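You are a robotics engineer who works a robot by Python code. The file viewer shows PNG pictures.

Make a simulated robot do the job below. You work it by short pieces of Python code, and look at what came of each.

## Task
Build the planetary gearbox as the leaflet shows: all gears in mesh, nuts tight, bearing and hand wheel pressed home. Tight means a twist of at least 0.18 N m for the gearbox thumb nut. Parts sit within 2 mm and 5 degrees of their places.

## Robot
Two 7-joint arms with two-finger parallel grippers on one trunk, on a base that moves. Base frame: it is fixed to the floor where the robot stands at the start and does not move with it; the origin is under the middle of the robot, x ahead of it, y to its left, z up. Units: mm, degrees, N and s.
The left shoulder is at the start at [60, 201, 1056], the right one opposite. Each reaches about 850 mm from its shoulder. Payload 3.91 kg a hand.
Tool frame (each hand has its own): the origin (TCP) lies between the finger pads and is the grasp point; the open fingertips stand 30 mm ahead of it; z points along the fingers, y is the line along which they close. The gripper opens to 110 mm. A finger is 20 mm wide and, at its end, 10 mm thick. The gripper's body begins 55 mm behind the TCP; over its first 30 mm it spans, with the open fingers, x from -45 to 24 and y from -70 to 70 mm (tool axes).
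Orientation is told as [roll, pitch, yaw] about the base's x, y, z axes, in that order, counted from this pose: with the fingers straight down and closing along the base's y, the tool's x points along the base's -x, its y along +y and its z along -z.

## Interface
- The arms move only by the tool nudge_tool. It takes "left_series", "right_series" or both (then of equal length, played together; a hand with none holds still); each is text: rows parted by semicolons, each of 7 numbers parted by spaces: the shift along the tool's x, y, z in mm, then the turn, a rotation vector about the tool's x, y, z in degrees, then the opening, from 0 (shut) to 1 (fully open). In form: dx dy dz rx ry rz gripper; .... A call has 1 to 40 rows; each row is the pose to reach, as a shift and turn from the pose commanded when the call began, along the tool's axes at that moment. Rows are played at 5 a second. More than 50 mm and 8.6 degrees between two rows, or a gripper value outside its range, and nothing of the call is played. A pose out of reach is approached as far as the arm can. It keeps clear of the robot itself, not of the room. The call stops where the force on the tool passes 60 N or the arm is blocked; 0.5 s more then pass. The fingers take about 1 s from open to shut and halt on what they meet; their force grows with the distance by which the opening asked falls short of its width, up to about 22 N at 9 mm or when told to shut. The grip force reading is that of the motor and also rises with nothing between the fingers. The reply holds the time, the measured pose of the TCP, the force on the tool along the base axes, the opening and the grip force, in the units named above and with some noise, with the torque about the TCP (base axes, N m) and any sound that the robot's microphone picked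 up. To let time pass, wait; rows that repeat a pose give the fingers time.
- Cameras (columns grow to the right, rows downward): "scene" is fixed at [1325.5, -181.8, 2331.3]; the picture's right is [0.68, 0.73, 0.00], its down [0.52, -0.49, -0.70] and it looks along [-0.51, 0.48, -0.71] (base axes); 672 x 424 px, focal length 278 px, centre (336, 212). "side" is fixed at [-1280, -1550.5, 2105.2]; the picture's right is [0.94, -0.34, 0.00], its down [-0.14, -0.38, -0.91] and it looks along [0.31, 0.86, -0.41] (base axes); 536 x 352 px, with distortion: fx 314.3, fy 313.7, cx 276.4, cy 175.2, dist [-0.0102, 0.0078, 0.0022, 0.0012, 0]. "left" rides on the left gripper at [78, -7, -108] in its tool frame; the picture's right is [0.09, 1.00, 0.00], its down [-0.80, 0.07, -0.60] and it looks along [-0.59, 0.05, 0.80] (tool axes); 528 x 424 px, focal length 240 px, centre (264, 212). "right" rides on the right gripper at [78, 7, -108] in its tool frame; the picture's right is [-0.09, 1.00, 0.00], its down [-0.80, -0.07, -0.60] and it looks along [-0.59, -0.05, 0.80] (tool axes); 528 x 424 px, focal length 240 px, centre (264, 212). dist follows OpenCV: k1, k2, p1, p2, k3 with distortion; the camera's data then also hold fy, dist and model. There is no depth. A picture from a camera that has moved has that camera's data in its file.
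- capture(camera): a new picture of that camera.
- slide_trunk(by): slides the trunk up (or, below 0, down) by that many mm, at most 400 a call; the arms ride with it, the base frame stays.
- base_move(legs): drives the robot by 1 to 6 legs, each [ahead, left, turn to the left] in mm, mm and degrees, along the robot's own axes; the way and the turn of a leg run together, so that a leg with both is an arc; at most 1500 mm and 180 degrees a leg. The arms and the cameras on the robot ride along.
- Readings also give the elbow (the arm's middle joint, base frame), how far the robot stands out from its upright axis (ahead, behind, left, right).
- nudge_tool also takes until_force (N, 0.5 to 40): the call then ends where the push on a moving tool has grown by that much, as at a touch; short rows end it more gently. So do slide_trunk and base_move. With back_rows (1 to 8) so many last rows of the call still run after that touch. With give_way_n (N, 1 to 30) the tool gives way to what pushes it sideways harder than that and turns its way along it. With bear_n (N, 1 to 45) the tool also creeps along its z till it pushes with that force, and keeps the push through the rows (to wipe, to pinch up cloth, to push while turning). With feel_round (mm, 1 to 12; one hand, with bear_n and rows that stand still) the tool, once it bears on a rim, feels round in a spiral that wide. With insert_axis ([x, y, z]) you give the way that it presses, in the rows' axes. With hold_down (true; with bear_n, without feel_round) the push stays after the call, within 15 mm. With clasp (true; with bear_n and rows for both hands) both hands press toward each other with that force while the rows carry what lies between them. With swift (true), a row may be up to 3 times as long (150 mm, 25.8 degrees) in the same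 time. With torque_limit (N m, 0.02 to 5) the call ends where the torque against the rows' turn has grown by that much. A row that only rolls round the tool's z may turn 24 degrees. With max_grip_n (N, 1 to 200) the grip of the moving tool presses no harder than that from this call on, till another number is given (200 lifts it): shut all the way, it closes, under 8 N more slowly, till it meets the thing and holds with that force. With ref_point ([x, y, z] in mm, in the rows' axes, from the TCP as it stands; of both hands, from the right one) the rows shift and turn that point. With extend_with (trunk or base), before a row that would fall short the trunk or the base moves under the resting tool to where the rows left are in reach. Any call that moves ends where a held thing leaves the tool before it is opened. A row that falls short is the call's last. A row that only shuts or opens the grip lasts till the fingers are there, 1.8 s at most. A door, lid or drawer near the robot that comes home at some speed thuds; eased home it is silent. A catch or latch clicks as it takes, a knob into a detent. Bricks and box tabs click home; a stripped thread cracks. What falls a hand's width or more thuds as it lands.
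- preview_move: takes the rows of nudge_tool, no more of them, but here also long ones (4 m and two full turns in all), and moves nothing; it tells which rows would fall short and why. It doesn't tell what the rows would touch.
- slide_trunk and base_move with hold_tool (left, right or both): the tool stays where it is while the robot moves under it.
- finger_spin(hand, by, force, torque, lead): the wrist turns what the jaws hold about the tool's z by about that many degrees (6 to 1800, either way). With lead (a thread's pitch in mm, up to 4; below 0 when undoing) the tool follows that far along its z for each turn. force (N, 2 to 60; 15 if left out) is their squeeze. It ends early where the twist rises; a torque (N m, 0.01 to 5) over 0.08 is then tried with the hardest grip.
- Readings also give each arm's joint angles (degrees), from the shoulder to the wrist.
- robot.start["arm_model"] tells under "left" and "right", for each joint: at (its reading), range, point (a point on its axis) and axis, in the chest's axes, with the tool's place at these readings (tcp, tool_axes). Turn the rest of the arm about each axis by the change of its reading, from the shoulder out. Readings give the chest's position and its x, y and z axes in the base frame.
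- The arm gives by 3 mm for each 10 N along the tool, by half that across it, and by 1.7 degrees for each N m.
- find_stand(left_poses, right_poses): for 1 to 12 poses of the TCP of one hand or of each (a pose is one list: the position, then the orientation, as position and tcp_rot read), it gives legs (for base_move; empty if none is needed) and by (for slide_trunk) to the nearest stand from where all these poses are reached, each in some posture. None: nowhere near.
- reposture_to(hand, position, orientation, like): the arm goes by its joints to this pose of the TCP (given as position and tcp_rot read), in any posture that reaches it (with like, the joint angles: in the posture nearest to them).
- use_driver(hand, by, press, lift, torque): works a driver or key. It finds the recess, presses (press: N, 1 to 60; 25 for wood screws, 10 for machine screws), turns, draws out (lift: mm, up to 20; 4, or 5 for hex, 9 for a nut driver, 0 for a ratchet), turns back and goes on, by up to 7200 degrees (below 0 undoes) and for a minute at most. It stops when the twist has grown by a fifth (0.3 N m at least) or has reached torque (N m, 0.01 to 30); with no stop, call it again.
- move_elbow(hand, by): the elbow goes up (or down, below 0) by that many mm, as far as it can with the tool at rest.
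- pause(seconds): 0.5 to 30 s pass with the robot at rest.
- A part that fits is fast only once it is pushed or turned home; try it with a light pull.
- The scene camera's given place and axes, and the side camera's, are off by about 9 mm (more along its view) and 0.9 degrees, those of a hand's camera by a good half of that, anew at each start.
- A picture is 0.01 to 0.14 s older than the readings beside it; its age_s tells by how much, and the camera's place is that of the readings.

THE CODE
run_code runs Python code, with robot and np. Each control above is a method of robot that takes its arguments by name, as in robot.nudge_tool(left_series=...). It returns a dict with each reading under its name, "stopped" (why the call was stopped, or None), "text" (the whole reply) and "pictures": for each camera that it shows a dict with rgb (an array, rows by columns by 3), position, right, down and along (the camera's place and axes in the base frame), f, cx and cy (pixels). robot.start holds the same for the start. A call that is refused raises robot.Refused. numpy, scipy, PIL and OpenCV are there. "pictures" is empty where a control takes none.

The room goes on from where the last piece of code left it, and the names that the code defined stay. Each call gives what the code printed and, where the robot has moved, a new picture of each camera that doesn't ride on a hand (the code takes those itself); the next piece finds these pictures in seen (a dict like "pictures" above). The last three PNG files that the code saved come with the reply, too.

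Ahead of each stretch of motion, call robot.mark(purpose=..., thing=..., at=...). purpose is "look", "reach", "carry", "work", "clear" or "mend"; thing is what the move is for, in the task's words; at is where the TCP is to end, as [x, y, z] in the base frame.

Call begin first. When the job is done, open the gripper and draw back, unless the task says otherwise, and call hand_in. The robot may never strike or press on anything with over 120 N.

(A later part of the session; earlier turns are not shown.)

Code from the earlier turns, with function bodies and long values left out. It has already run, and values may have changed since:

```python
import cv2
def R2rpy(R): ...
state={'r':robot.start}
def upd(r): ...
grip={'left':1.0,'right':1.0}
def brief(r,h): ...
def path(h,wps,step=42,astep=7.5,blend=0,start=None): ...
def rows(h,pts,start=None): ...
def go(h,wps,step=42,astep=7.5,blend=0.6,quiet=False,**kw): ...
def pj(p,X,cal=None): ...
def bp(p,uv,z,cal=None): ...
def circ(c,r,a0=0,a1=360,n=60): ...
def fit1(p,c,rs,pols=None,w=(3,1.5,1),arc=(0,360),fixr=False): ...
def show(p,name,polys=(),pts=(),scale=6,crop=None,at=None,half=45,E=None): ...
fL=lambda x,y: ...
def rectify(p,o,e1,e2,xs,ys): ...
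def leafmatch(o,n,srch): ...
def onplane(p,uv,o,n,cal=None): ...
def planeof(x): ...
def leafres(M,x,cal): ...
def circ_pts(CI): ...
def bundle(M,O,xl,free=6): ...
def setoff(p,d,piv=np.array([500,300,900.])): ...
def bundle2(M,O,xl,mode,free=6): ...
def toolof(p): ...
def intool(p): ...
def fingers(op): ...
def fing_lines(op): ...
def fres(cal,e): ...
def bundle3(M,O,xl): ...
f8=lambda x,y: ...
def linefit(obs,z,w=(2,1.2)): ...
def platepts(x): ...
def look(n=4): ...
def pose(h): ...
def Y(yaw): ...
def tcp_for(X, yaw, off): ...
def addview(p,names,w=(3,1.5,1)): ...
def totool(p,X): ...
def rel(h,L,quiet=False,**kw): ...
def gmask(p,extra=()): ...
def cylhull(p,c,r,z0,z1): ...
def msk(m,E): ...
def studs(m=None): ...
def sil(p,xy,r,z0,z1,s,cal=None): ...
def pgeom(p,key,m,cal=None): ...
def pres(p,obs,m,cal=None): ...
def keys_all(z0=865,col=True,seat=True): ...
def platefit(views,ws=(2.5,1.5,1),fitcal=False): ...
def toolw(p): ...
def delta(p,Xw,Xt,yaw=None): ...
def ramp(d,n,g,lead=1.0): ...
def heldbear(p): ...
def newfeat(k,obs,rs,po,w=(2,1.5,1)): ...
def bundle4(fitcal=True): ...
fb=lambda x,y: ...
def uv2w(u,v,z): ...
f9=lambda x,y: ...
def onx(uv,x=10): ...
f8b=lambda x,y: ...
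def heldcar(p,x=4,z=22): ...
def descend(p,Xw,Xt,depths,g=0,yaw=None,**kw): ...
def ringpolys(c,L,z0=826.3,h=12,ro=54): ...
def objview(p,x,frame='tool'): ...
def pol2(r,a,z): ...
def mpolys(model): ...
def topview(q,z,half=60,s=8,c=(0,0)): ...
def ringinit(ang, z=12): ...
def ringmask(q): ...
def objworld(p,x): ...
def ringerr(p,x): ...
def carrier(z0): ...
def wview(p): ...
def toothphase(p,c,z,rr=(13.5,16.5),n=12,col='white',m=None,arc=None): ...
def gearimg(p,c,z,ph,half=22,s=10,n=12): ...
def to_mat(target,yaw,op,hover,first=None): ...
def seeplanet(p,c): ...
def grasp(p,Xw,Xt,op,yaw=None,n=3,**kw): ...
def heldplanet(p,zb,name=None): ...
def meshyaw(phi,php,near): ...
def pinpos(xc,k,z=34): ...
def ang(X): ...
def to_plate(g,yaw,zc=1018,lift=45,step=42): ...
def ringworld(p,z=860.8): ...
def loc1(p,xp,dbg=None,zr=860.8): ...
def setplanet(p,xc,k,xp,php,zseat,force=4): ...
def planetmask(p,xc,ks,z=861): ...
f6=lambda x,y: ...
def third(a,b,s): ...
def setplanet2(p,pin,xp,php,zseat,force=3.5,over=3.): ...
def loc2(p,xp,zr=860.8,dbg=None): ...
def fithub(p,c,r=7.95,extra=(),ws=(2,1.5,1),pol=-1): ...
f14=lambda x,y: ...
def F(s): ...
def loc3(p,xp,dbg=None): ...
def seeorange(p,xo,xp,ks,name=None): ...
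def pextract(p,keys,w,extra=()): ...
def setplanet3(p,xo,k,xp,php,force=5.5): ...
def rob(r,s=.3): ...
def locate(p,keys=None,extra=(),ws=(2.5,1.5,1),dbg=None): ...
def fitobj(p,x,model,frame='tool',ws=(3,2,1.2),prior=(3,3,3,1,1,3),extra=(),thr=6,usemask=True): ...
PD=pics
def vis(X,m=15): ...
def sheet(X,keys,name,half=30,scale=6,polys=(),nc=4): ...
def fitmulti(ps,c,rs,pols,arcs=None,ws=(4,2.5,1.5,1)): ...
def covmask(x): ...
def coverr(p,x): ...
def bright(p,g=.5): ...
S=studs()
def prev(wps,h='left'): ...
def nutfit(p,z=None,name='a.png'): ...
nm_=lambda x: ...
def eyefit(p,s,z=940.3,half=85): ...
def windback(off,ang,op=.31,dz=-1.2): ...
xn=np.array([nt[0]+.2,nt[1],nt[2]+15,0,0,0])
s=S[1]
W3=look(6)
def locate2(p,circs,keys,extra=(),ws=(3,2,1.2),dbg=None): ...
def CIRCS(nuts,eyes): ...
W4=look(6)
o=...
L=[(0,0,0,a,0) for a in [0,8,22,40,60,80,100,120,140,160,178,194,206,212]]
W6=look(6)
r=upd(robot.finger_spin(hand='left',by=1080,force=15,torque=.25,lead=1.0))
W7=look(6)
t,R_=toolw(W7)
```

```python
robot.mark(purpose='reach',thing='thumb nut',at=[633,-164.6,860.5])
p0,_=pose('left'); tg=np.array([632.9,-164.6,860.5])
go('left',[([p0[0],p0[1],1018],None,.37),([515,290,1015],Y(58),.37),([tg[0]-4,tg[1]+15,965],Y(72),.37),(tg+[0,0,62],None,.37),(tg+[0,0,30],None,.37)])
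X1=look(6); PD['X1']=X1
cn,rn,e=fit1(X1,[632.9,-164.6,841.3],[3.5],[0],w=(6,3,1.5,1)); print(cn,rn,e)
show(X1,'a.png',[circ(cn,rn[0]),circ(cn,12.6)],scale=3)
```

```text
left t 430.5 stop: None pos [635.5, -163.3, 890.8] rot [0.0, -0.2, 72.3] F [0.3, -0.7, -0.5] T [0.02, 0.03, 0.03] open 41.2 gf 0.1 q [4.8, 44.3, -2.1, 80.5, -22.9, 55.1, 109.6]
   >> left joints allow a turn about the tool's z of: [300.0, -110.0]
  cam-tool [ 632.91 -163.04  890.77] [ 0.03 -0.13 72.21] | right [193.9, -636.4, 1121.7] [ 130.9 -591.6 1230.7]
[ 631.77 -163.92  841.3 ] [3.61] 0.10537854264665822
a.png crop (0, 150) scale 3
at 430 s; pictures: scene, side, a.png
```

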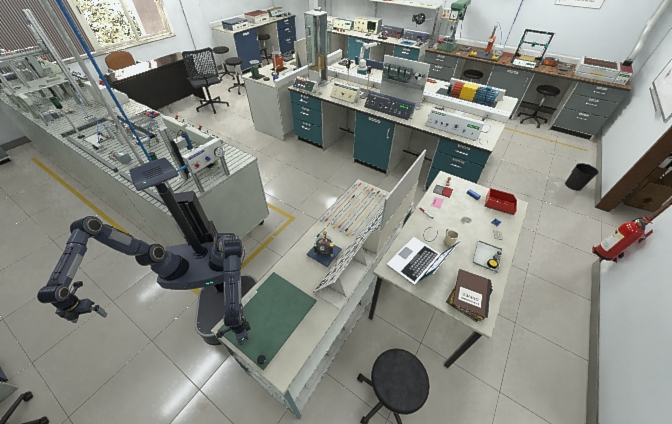

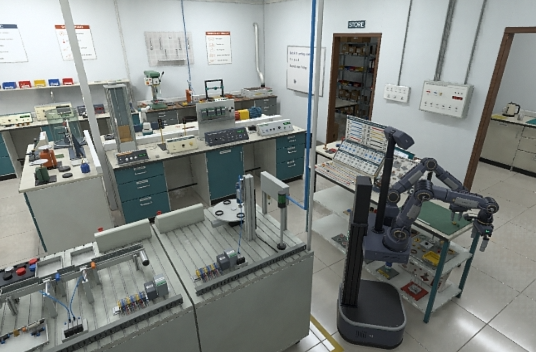

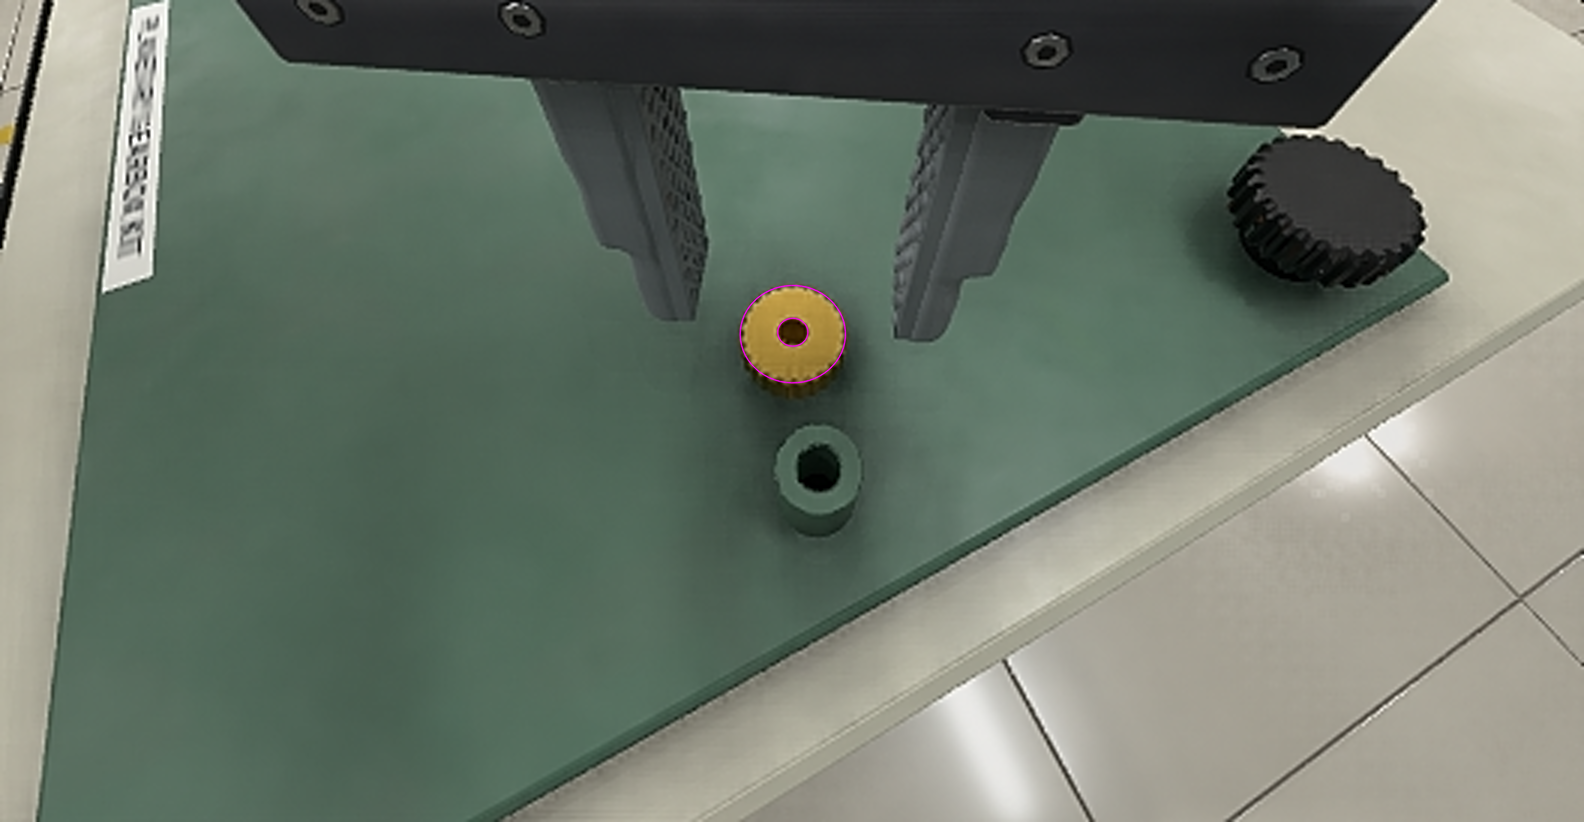

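```python
grasp(X1,[*cn[:2],841.3],[0.6,0,19.3],.37,yaw=72)
X2=look(6); PD['X2']=X2
nt=nutfit(X2,name='b.png')
assert 23.5<state['r']['left_opening']<27 and state['r']['left_grasp_force']>15
xn=np.array([nt[0]+.1,nt[1]-.08,nt[2]+15,0,0,0]); s=S[2]
robot.mark(purpose='carry',thing='thumb nut',at=[s[0],s[1],977])
g=tcp_for([*s,965.5],108,xn[:3]); print(g)
to_plate(g+[-1,.5,0],108,zc=1018,lift=55)
X3=look(6); PD['X3']=X3
locate2(X3,CIRCS([0,1],[2]),[('edge',i) for i in range(4)],extra=nm_(xn),dbg='a.png')
o=objworld(X3,xn)[0]; print(o,o[:2]-s,R2rpy(toolw(X3)[1]))
nutfit(X3,z=nt[2],name=None); ce=eyefit(X3,s)
```

```text
d [ 0.65  0.81 30.17  0.03  0.13  0.21]
left t 432.1 stop: None pos [634.4, -163.0, 859.5] rot [-0.1, -0.1, 72.3] F [0.9, -0.4, -0.2] T [0.01, 0.02, -0.04] open 25.0 gf 21.6 q [6.4, 47.3, -1.5, 81.2, -24.5, 51.3, 110.8]
   >> left joints allow a turn about the tool's z of: [300.0, -110.0]
  cam-tool [ 632.37 -164.13  860.68] [-0.12 -0.07 72.19] | right [194.0, -636.5, 1121.7] [ 130.9 -591.7 1230.6]
  nut top in tool [ 0.47 -0.1  18.79] [3.64] 0.12895750596754685
b.png crop (225, 198) scale 12
[471.82 445.7  999.29]
left t 437.1 stop: None pos [473.5, 446.9, 994.8] rot [0.0, 0.2, 107.7] F [0.9, -0.9, -0.5] T [0.0, -0.03, 0.0] open 25.0 gf 22.0 q [67.3, 23.1, -26.4, 68.6, 10.9, 70.5, 46.3]
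   >> left joints allow a turn about the tool's z of: [230.0, -140.0]
  cam-tool [473.8  447.05 996.63] [ -0.14   0.11 107.57] | right [194.4, -635.6, 1123.3] [ 131.8 -589.6 1231.9]
  locate2 [ 0.28 -0.57 -0.8   0.15  0.19  0.03] sd [0.15 0.19 0.1 ] [(22, 0.1), (24, 0.19)]
a.png crop (0, 150) scale 3
[474.03 446.31 962.32] [1.87 1.09] [ -0.01  -0.08 107.6 ]
  nut top in tool [ 0.42 -0.11 18.79] [3.66] 0.09872063100882925
  eyelet-stud [0.11 0.13] 0.1501849025466619
at 437 s; pictures: scene, side, b.png, a.png
```

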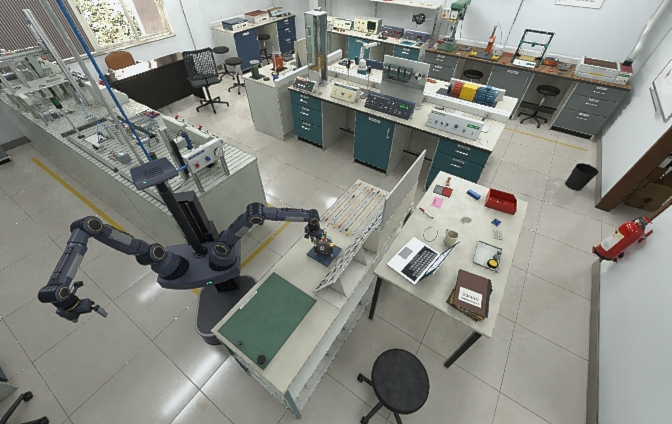

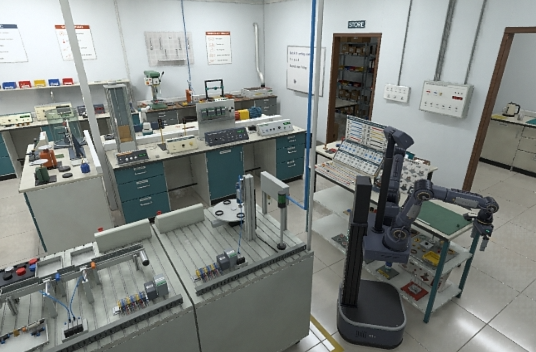

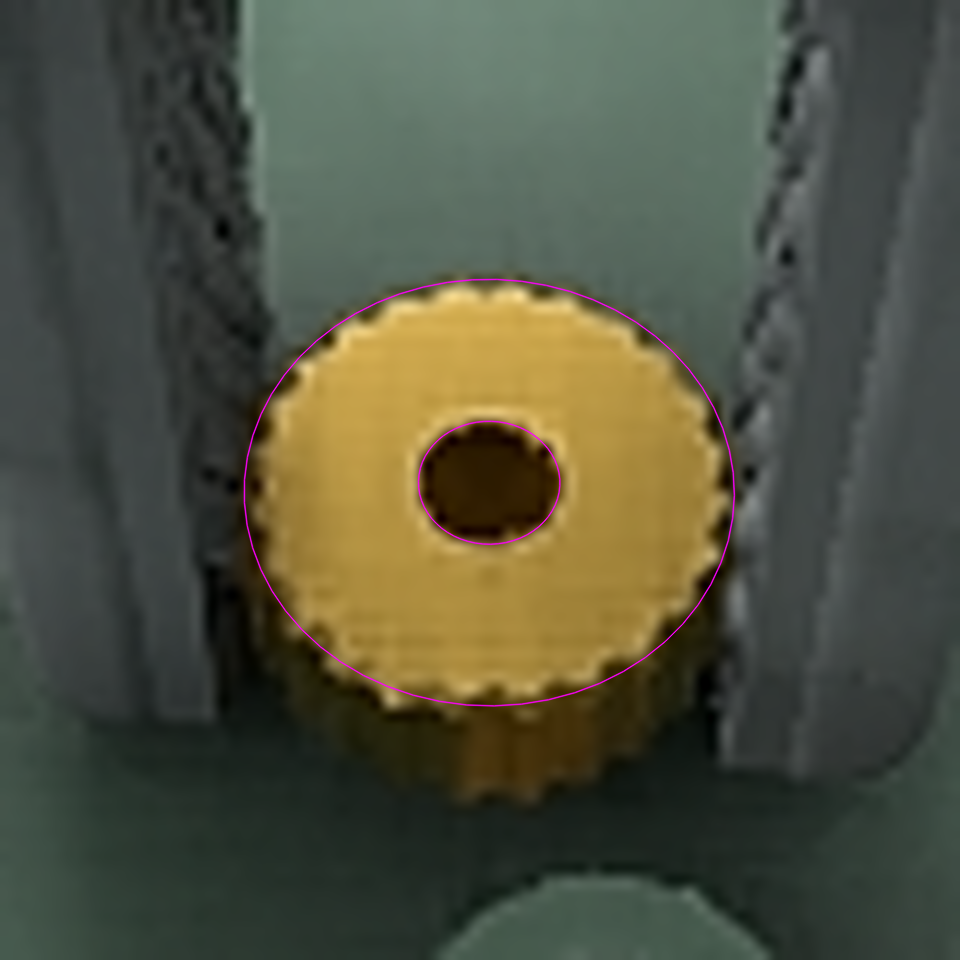

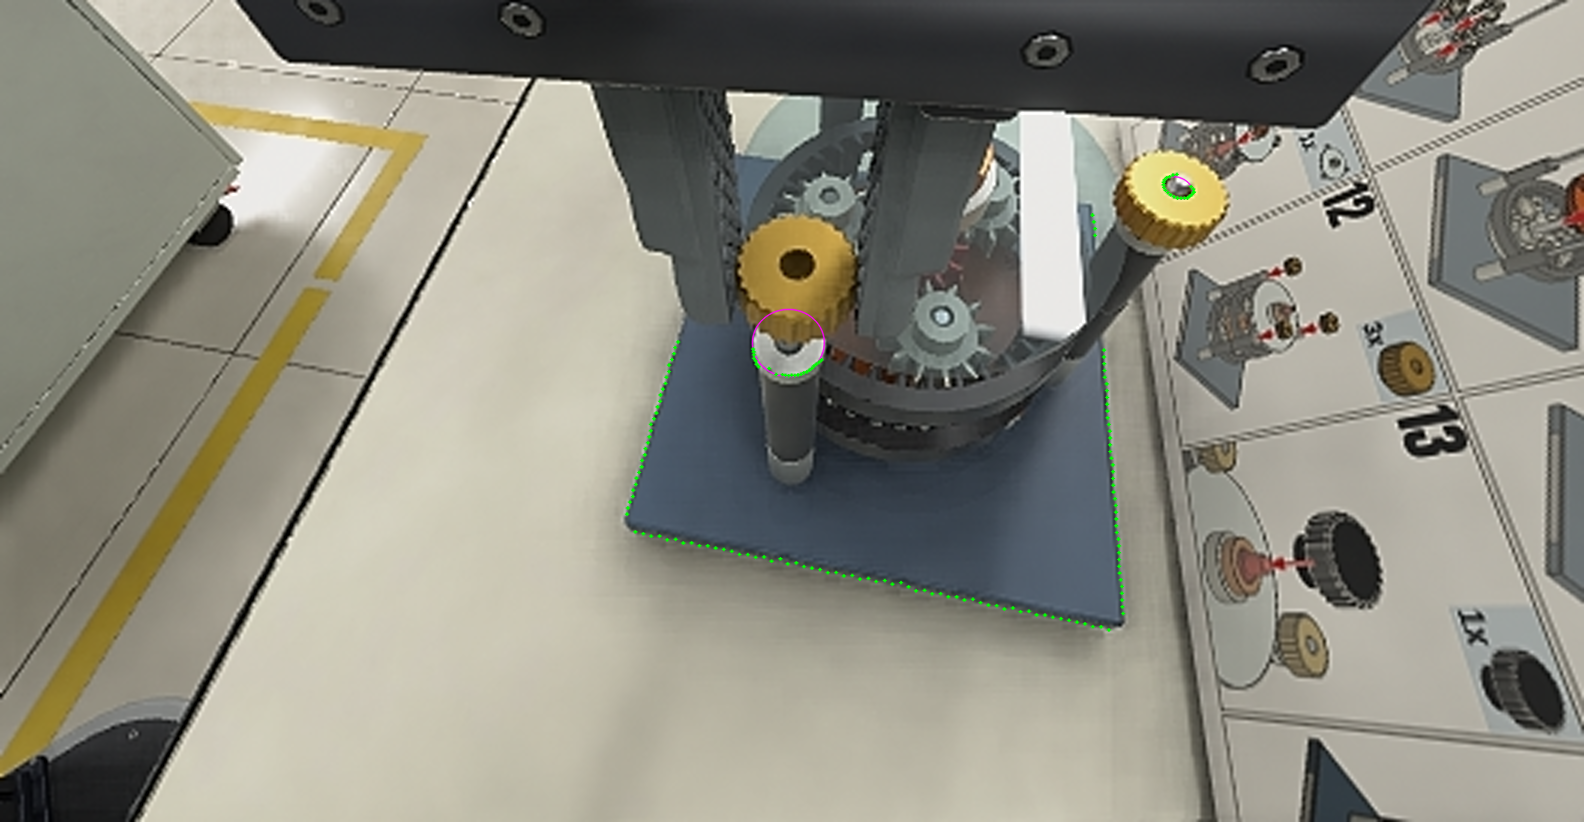

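```python
descend(X3,s,xn[:3],[.8,2],yaw=107.6)
X4=look(6); PD['X4']=X4
locate2(X4,CIRCS([0,1],[2]),[('edge',i) for i in range(4)],extra=nm_(xn))
o=objworld(X4,xn)[0]; print(o,o[:2]-s,R2rpy(toolw(X4)[1])); eyefit(X4,s)
if np.linalg.norm(o[:2]-s)<1.3:
    descend(X4,s,xn[:3],[1.5,3,5,7,10,13,16,18,20,22,24],yaw=107.6,until_force=4)
    X5=look(6); PD['X5']=X5
    locate2(X5,CIRCS([0],[]),[('edge',i) for i in range(4)],extra=nm_(xn))
    o=objworld(X5,xn)[0]; print(o,o[:2]-s,R2rpy(toolw(X5)[1]))
    show(X5,'a.png',[circ([*s,958.4],1.8)],at=[*s,955],half=35,scale=14)
```

```text
first [ 0.45  2.11  0.8  -0.01  0.04  0.    0.  ] last [ 0.45  2.11  2.   -0.01  0.04  0.    0.  ]
left t 437.9 stop: None pos [471.5, 446.4, 994.6] rot [0.0, 0.2, 107.7] F [-0.3, 0.3, -0.3] T [0.01, -0.03, 0.0] open 25.0 gf 21.1 q [67.2, 22.8, -26.5, 69.3, 10.8, 70.2, 46.3]
   >> left joints allow a turn about the tool's z of: [230.0, -140.0]
  cam-tool [470.78 444.86 994.26] [  0.06   0.18 107.66] | right [194.4, -635.5, 1123.3] [ 131.9 -589.5 1231.9]
  locate2 [ 1.73  0.26  0.89  0.19  0.09 -0.02] sd [0.17 0.2  0.11] [(23, 0.18), (21, 0.28)]
[472.67 445.01 961.64] [ 0.5  -0.21] [  0.08  -0.03 107.63]
  eyelet-stud [0.33 0.33] 0.2550683727213037
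  first [-0.36  0.43  1.5   0.04  0.01  0.03  0.  ] last [-0.35  0.4  24.    0.04  0.01  0.03  0.  ]
left t 440.5 stop: stopped in row 10 (left hand): the force on the tool changed by as much as was asked; the commanded pose now lies on the row's line, as far along as the tool got pos [471.5, 446.4, 977.6] rot [-0.1, 0.1, 107.7] F [2.5, 2.1, 0.2] T [0.04, -0.01, 0.02] open 24.9 gf 21.9 q [67.5, 23.8, -26.4, 70.9, 11.4, 67.4, 45.7]
   >> left joints allow a turn about the tool's z of: [230.0, -140.0]
   >> stopped in row 10 (left hand): the force on the tool changed by as much as was asked; the commanded pose now lies on the row's line, as far along as the tool got
  cam-tool [470.76 445.77 977.44] [ -0.01   0.19 107.69] | right [194.7, -635.2, 1123.6] [ 132.1 -589.2 1232.1]
  locate2 [ 0.62  0.77  0.25  0.03 -0.03 -0.02] sd [0.37 0.32 0.19] []
[471.85 446.04 943.93] [-0.32  0.82] [ -0.04   0.17 107.67]
a.png crop (230, 207) scale 14
at 441 s; pictures: scene, side, a.png
```

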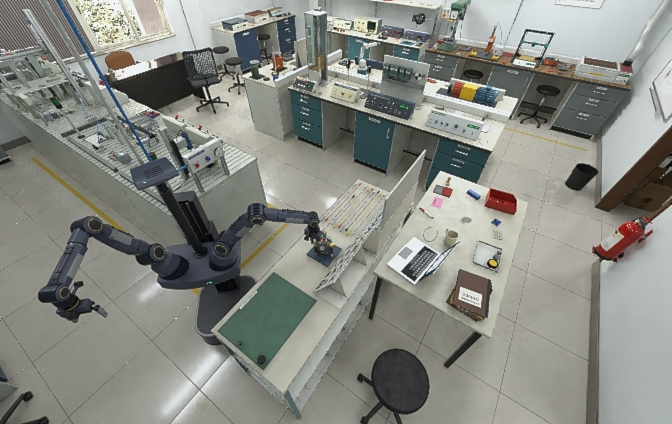

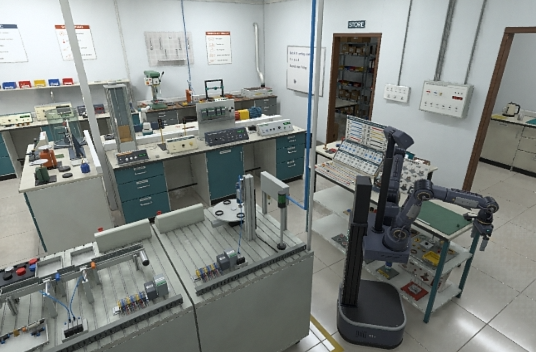

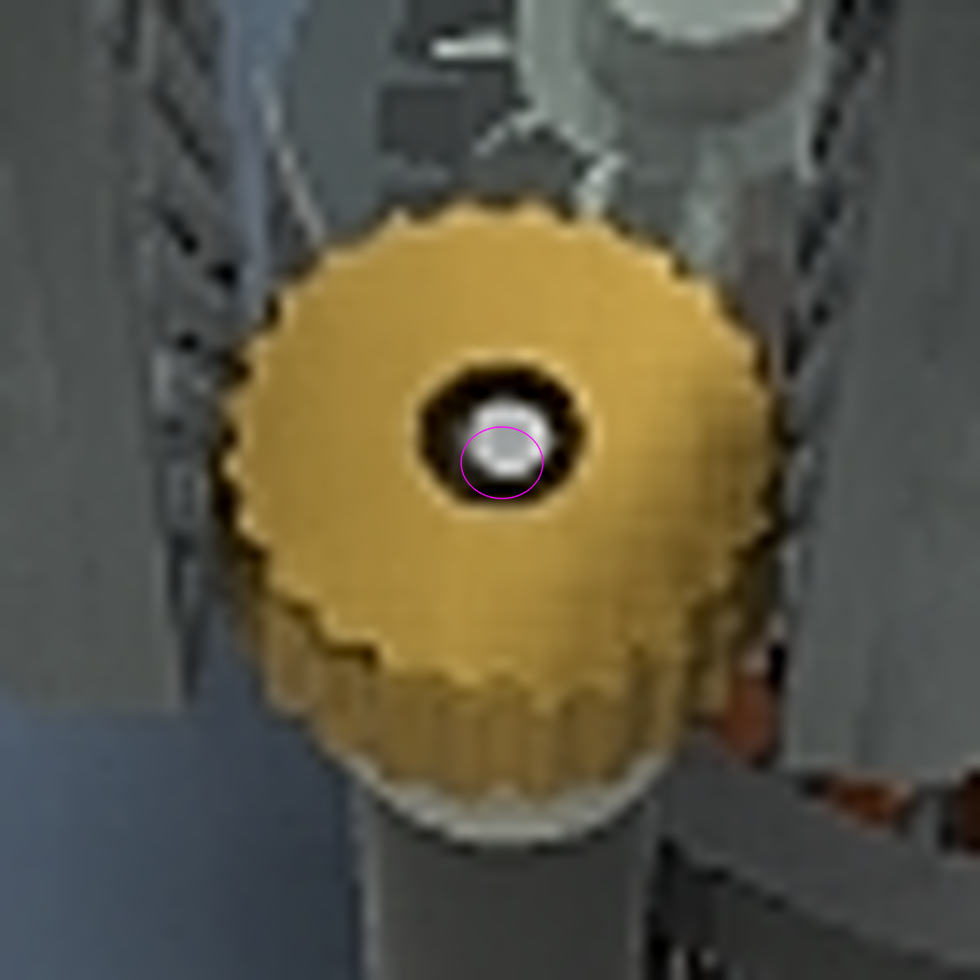

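```python
robot.mark(purpose='work',thing='thumb nut',at=[s[0],s[1],974.5])
L=[(-.25,-.6,0,a,0) for a in [0,8,22,40,60,80,100,120,140,160,178,194,206,212]]
r=rel('left',L,bear_n=3,torque_limit=.2,ref_point=[.5,-.1,0])
assert r['stopped'] is None
windback([.5,-.1],150,dz=-1.6)
X6=look(6); PD['X6']=X6
locate2(X6,CIRCS([0,1],[]),[('edge',i) for i in range(4)],extra=nm_(xn),dbg='b.png')
t,R_=toolw(X6); print('tool',t,R2rpy(R_),'stud in tool',totool(X6,[*s,958.4]))
show(X6,'a.png',[circ([*s,957.5],12.6),circ([*s,958.4],1.8)],at=[*s,955],half=35,scale=14)
```

```text
left t 443.8 stop: None pos [472.0, 445.2, 974.3] rot [0.1, -0.2, -104.2] F [0.5, 1.5, 2.2] T [-0.02, 0.01, 0.06] open 24.9 gf 22.4 q [90.0, 22.6, 8.1, 71.0, -5.8, 66.7, -155.3]
   >> left joints allow a turn about the tool's z of: [20.0, -350.0]
left t 446.9 stop: None pos [471.9, 445.1, 974.3] rot [-0.2, 0.0, 45.9] F [0.7, -0.1, 0.1] T [-0.02, -0.02, 0.01] open 33.9 gf 0.1 q [71.9, 23.2, -19.2, 71.1, 7.6, 66.8, -13.7]
   >> left joints allow a turn about the tool's z of: [170.0, -200.0]
  cam-tool [472.46 443.87 974.54] [-0.03  0.04 45.77] | right [194.4, -635.6, 1123.3] [ 131.8 -589.6 1231.9]
  locate2 [-0.95  0.62  0.93  0.05  0.04 -0.02] sd [0.34 0.31 0.31] []
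b.png crop (0, 150) scale 3
tool [471.45 444.57 975.49] [ 0.03  0.03 45.75] stud in tool [-0.98 -0.06 17.09]
a.png crop (230, 202) scale 14
at 447 s; pictures: scene, side, b.png, a.png
```

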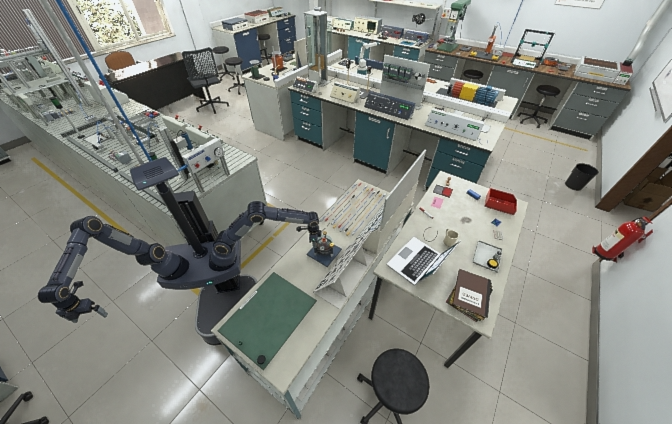

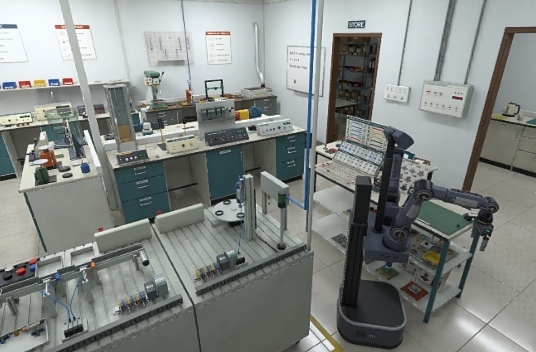

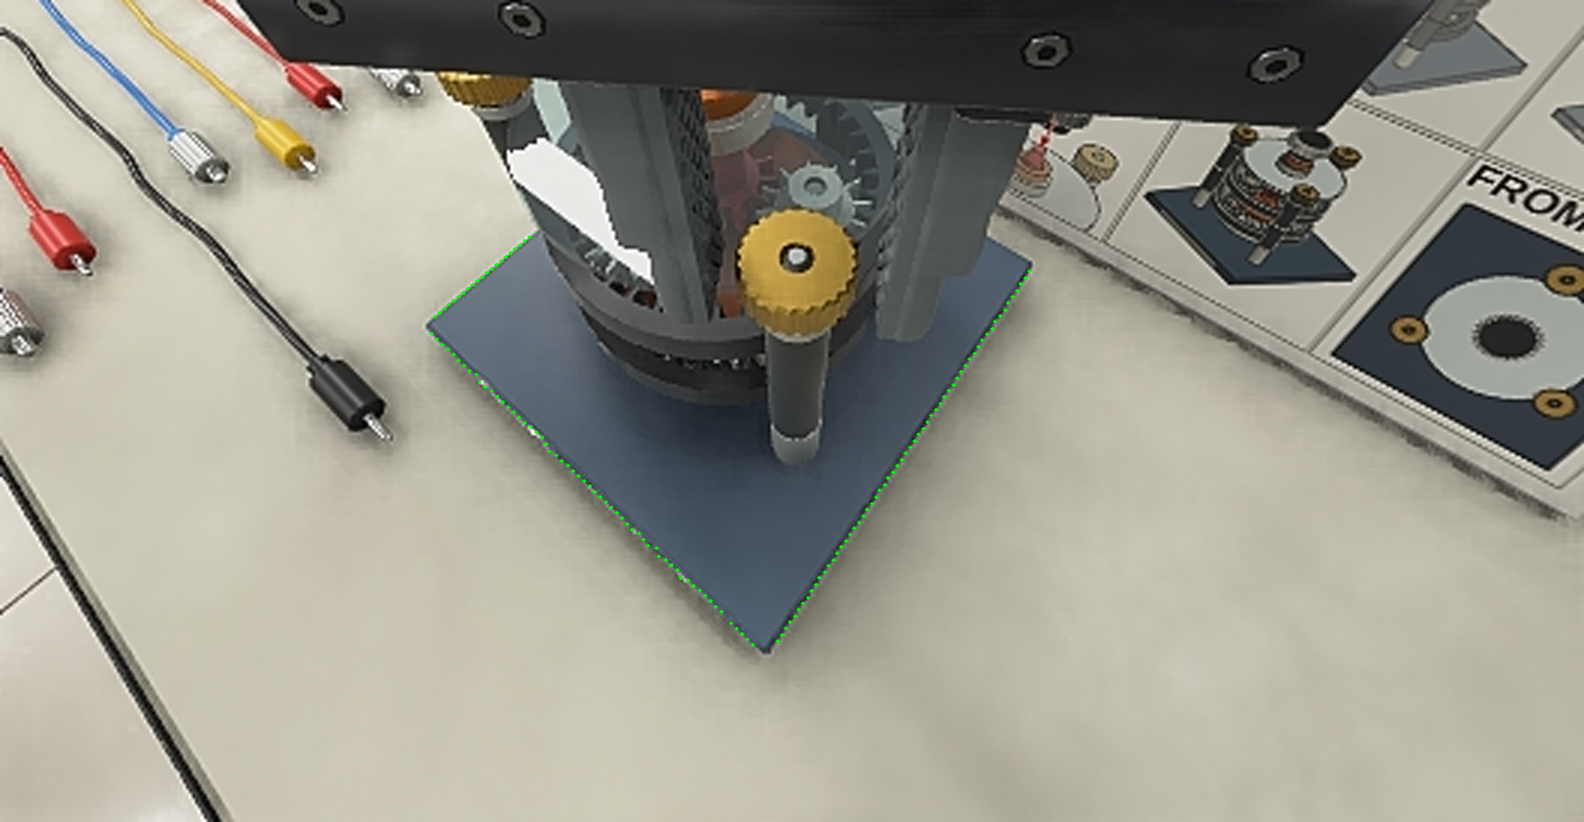

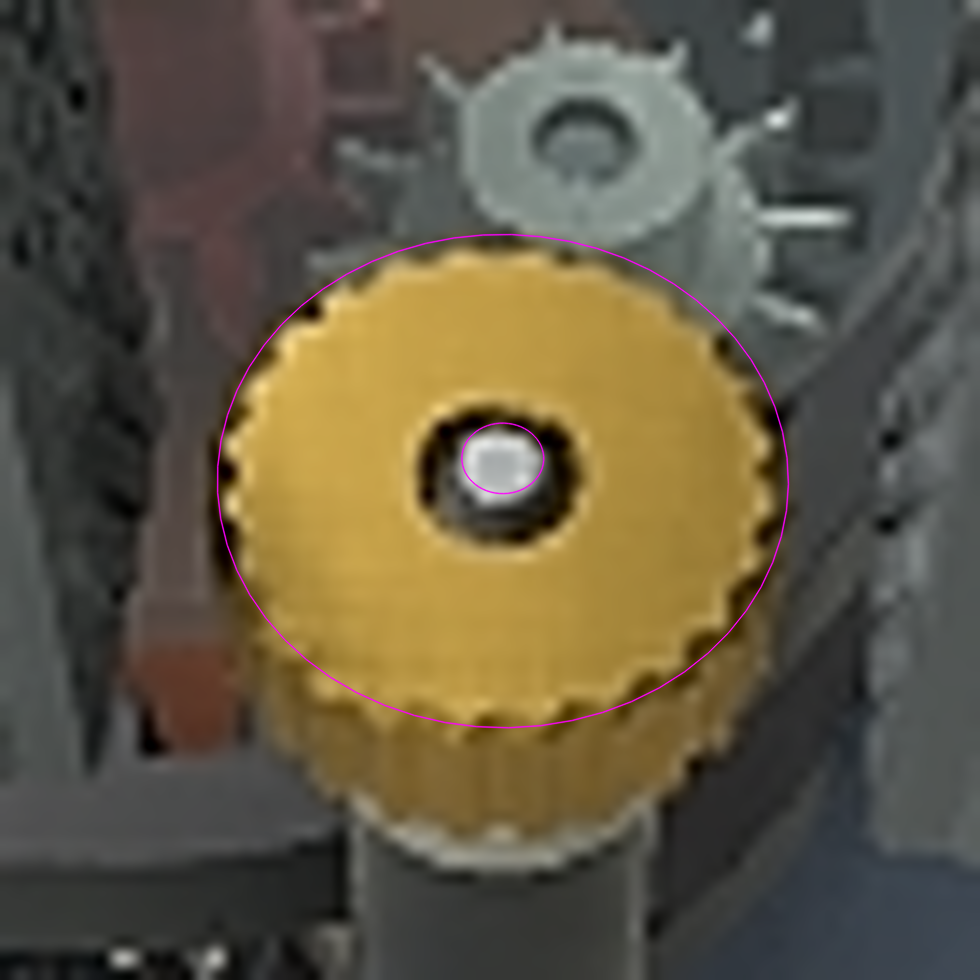

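```python
rel('left',[(-.6,0,-1.8,0,.29),(-.6,0,-1.8,0,0)])
r=upd(robot.finger_spin(hand='left',by=1080,force=15,torque=.25,lead=1.0)); brief(r,'left'); grip['left']=r['left_opening']/110
X7=look(6); PD['X7']=X7
locate2(X7,CIRCS([0,1,2],[]),[('edge',i) for i in range(4)],extra=[],dbg='b.png')
t,R_=toolw(X7); print('tool',t,R2rpy(R_),'stud in tool',totool(X7,[*s,958.4]))
show(X7,'a.png',[circ([*s,955.3],12.6),circ([*s,958.4],1.8)],at=[*s,955],half=35,scale=14)
```

```text
left t 447.8 stop: None pos [473.4, 446.5, 976.9] rot [-0.2, 0.1, 45.9] F [-0.9, -1.0, -0.1] T [0.05, -0.01, 0.01] open 24.9 gf 21.9 q [72.0, 23.3, -19.1, 70.6, 7.6, 67.3, -13.6]
   >> left joints allow a turn about the tool's z of: [170.0, -200.0]
left t 514.8 stop: the twist at the wrist rose to the torque asked for pos [472.0, 444.9, 976.4] rot [-0.6, 0.3, -17.5] F [0.2, 0.2, 0.7] T [0.01, 0.0, -0.01] open 38.7 gf 0.1 q [73.9, 23.3, -16.3, 70.4, 6.0, 67.6, -76.1]
   >> fingers rolled: 960.0
   >> strokes: 8
   >> stopped: the twist at the wrist rose to the torque asked for
  cam-tool [471.98 445.28 976.4 ] [ -0.53   0.32 -17.6 ] | right [194.3, -635.5, 1123.3] [ 131.8 -589.6 1231.9]
  locate2 [-0.3   0.13  0.22 -0.04 -0.06  0.06] sd [0.12 0.1  0.07] [(31, 0.23), (34, 0.11), (42, 0.36), (32, 0.32)]
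b.png crop (0, 150) scale 3
tool [471.81 445.42 976.71] [ -0.55   0.26 -17.54] stud in tool [-0.48  0.09 18.3 ]
a.png crop (230, 204) scale 14
at 515 s; pictures: scene, side, b.png, a.png
```

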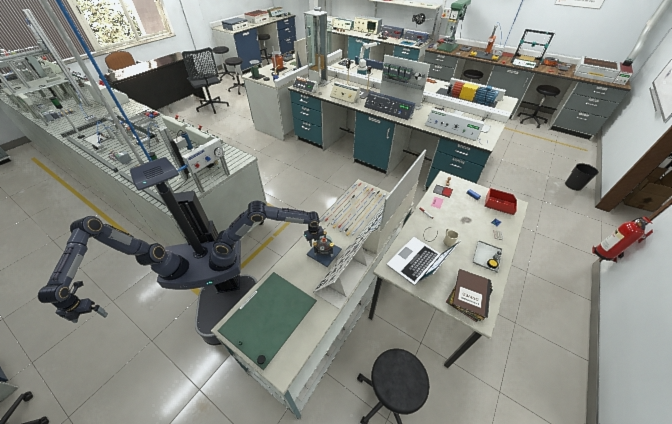

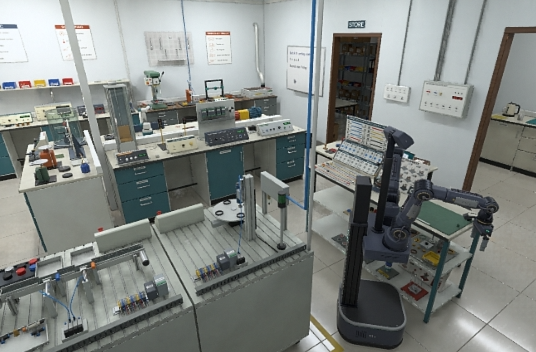

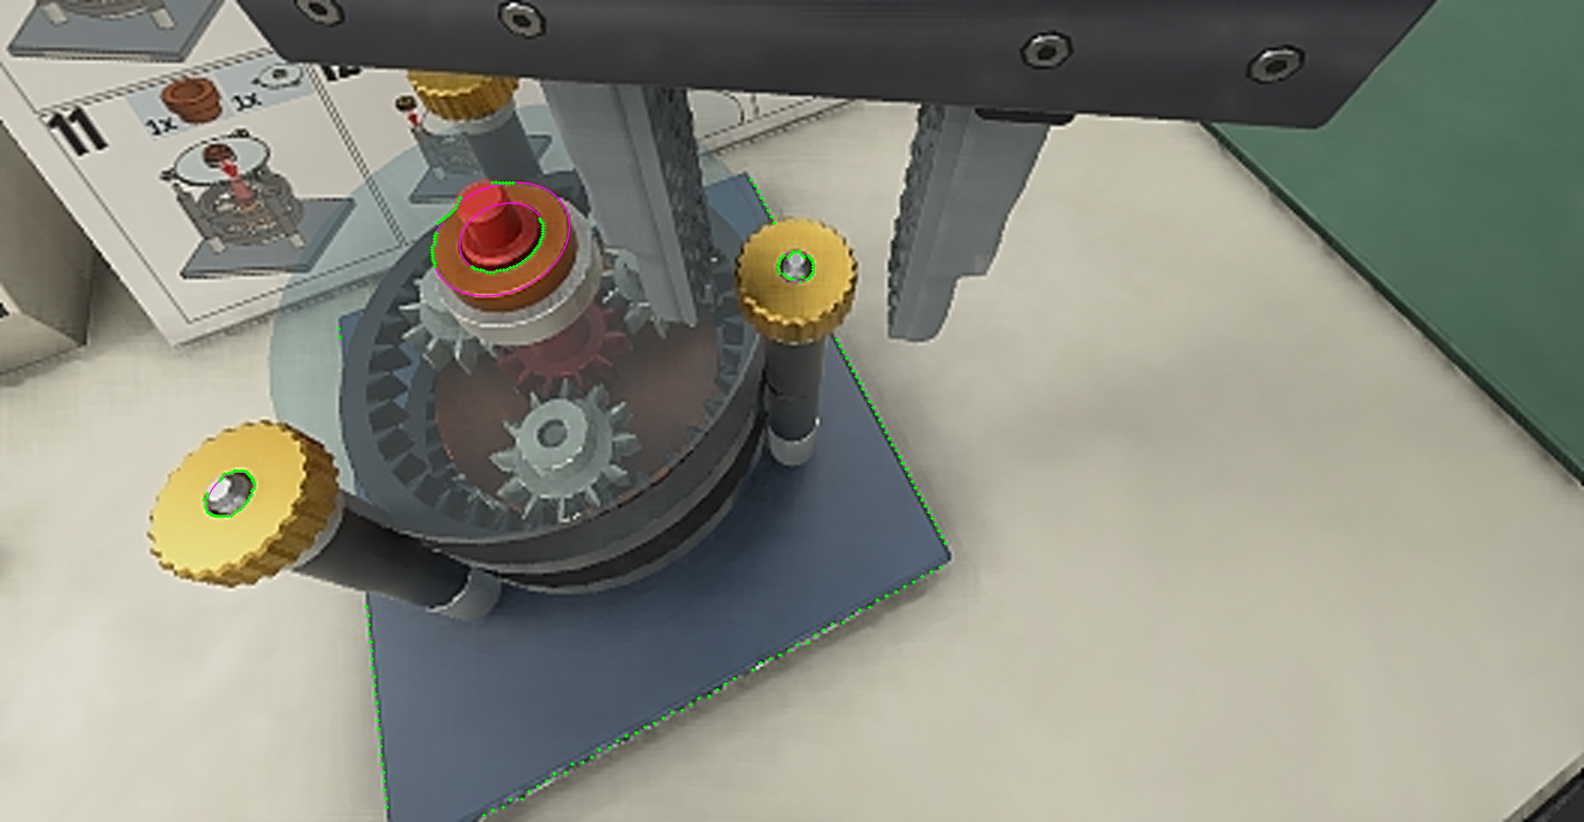

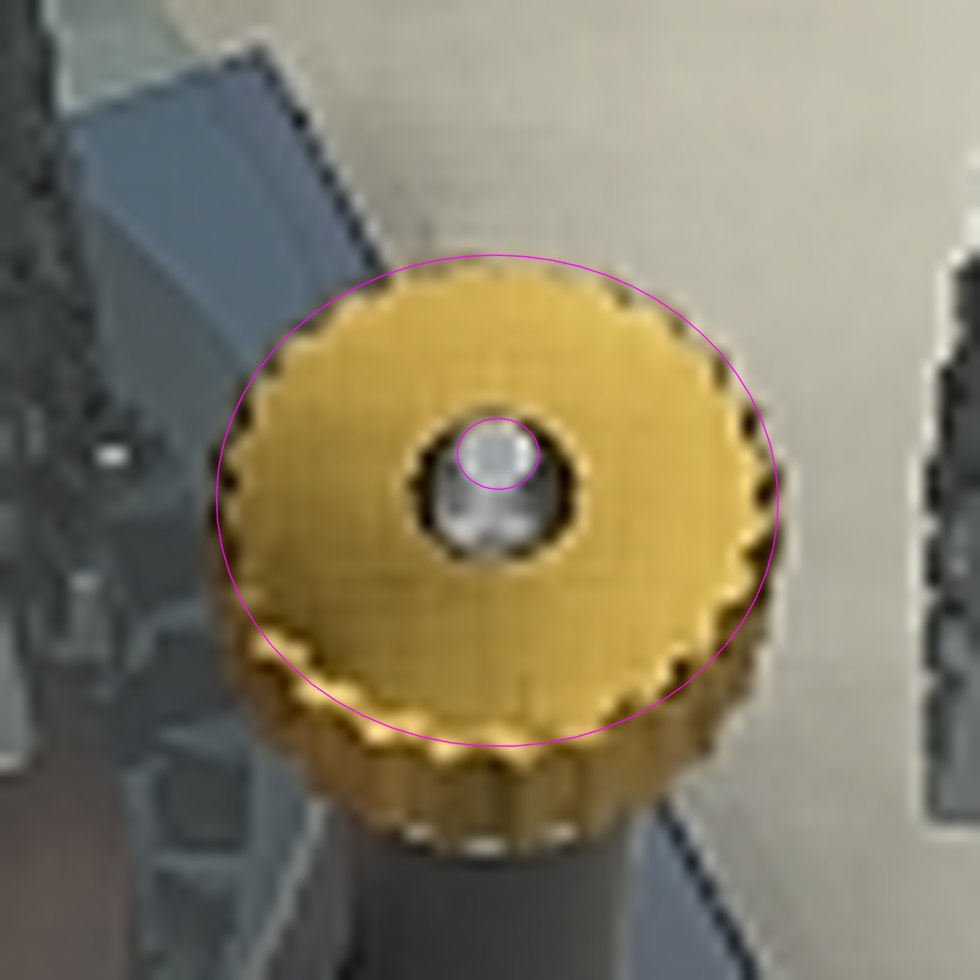

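```python
PD['X1b']=bright(X1);PD['X2b']=bright(X2)
# rough centres of the top face picked from the masks
obs=[]
for k in ['B2','B3','B4','M1','X1','X2']:
    p=PD[k]; uv=pj(p,[773,-160,852]); im=p['rgbf'].astype(np.float32)
    g=cv2.GaussianBlur(im,(0,0),.7); seed=g[int(uv[1]),int(uv[0])]
    m=(np.abs(g-seed).max(2)<14).astype(np.uint8); m=cv2.morphologyEx(m,cv2.MORPH_OPEN,np.ones((5,5),np.uint8))
    n,lab=cv2.connectedComponents(m); M=(lab==lab[int(uv[1]),int(uv[0])])
    ys,xs=np.nonzero(M); obs.append((k,np.c_[xs+.5,ys+.5])); print(k,len(xs),seed)
for z in (846,848,850,852,854,856):
    out=[]
    for k,P in obs:
        W_=bp(PD[k],P,z); lo,hi=np.percentile(W_[:,:2],[.5,99.5],axis=0); out.append((*((lo+hi)/2).round(1),((hi-lo).mean()/2).round(1)))
    print(z,np.array(out).tolist())
sheet([773,-160,842],['X1b','X2b'],'a.png',half=48,scale=8,nc=2)
show(X3,'b.png',crop=(390,290,528,400),scale=9)
```

```text
B2 1221 [80.35 81.95 83.01]
B3 2931 [69.33 70.78 71.03]
B4 3324 [63.77 65.16 65.46]
M1 2551 [70.72 71.72 71.29]
X1 1391 [57.26 57.36 56.01]
X2 1583 [57.08 56.97 55.31]
846 [[779.3, -164.0, 17.6], [779.5, -165.3, 17.9], [779.6, -165.8, 18.1], [778.4, -162.5, 17.9], [780.7, -158.7, 17.9], [784.0, -158.4, 17.9]]
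848 [[778.4, -163.5, 17.5], [778.5, -164.5, 17.7], [778.3, -164.9, 17.8], [776.8, -162.0, 17.7], [778.6, -159.7, 17.7], [781.3, -159.6, 17.6]]
850 [[777.5, -163.0, 17.3], [777.4, -163.7, 17.4], [777.1, -163.9, 17.5], [775.2, -161.5, 17.5], [776.5, -160.7, 17.5], [778.6, -160.9, 17.3]]
852 [[776.6, -162.6, 17.2], [776.3, -162.9, 17.2], [775.9, -163.0, 17.2], [773.6, -161.0, 17.3], [774.3, -161.7, 17.2], [775.9, -162.2, 17.0]]
854 [[775.7, -162.1, 17.0], [775.2, -162.1, 16.9], [774.6, -162.1, 16.9], [772.1, -160.5, 17.1], [772.2, -162.7, 17.0], [773.1, -163.5, 16.8]]
856 [[774.7, -161.6, 16.8], [774.1, -161.3, 16.7], [773.4, -161.2, 16.6], [770.5, -160.0, 16.9], [770.1, -163.7, 16.8], [770.4, -164.7, 16.5]]
b.png crop (390, 290) scale 9
at 515 s; pictures: a.png, b.png
```

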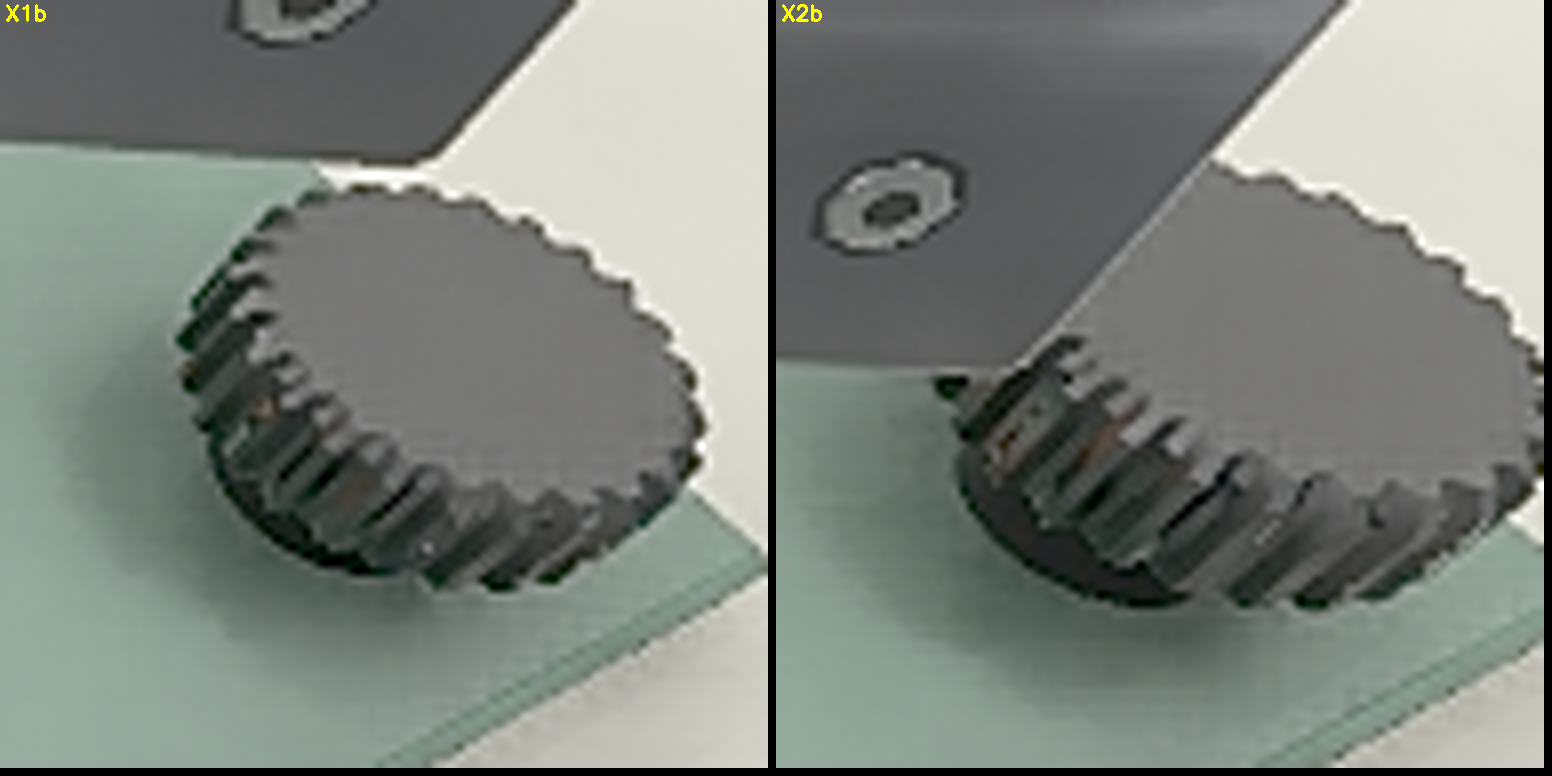

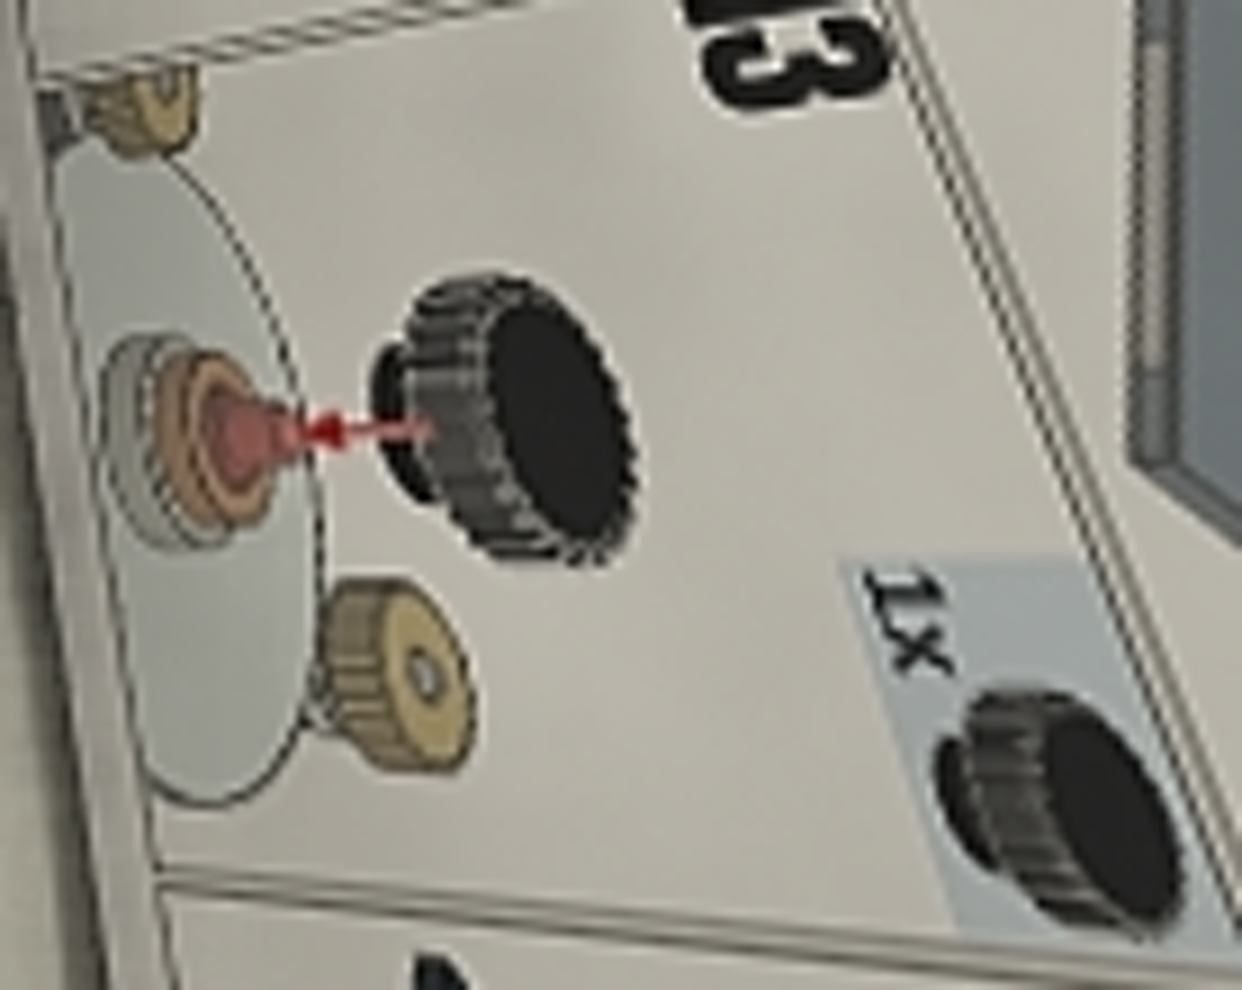

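```python
p0,_=pose('left'); tg=np.array([775.3,-162.2,868.3])
WP=[([p0[0],p0[1],1008],None,.37),([560,270,1005],Y(-15),.45),([757,-125,945],Y(-12),.5),(tg+[0,0,58],None,.5),(tg+[0,0,32],None,.5)]
pts=path('left',WP,42,7.5,.6); r=robot.preview_move(left_series=rows('left',pts)); print(r['text'])
if 'short' not in r['text']:
    robot.mark(purpose='reach',thing='hand wheel',at=list(tg))
    go('left',WP)
    Z1=look(6); PD['Z1']=Z1
    show(Z1,'a.png',scale=3)
    show(bright(Z1),'b.png',[circ([775.3,-162.2,852.3],17.5),circ([775.3,-162.2,852.3],20)],at=[775.3,-162.2,847],half=45,scale=11)
```

```text
every row is in reach
left t 519.8 stop: None pos [775.5, -160.2, 902.5] rot [0.0, -0.4, -12.0] F [-0.2, -0.6, 0.1] T [0.0, 0.02, -0.01] open 55.0 gf 0.1 q [9.6, 66.3, -6.0, 30.3, -14.4, 79.1, 8.9]
   >> left joints allow a turn about the tool's z of: [190.0, -170.0]
  cam-tool [ 774.67 -158.84  902.49] [  0.02  -0.36 -12.09] | right [191.8, -636.3, 1121.7] [ 131.6 -590.8 1230.7]
a.png crop (0, 150) scale 3
b.png crop (224, 216) scale 11
at 520 s; pictures: scene, side, a.png, b.png
```

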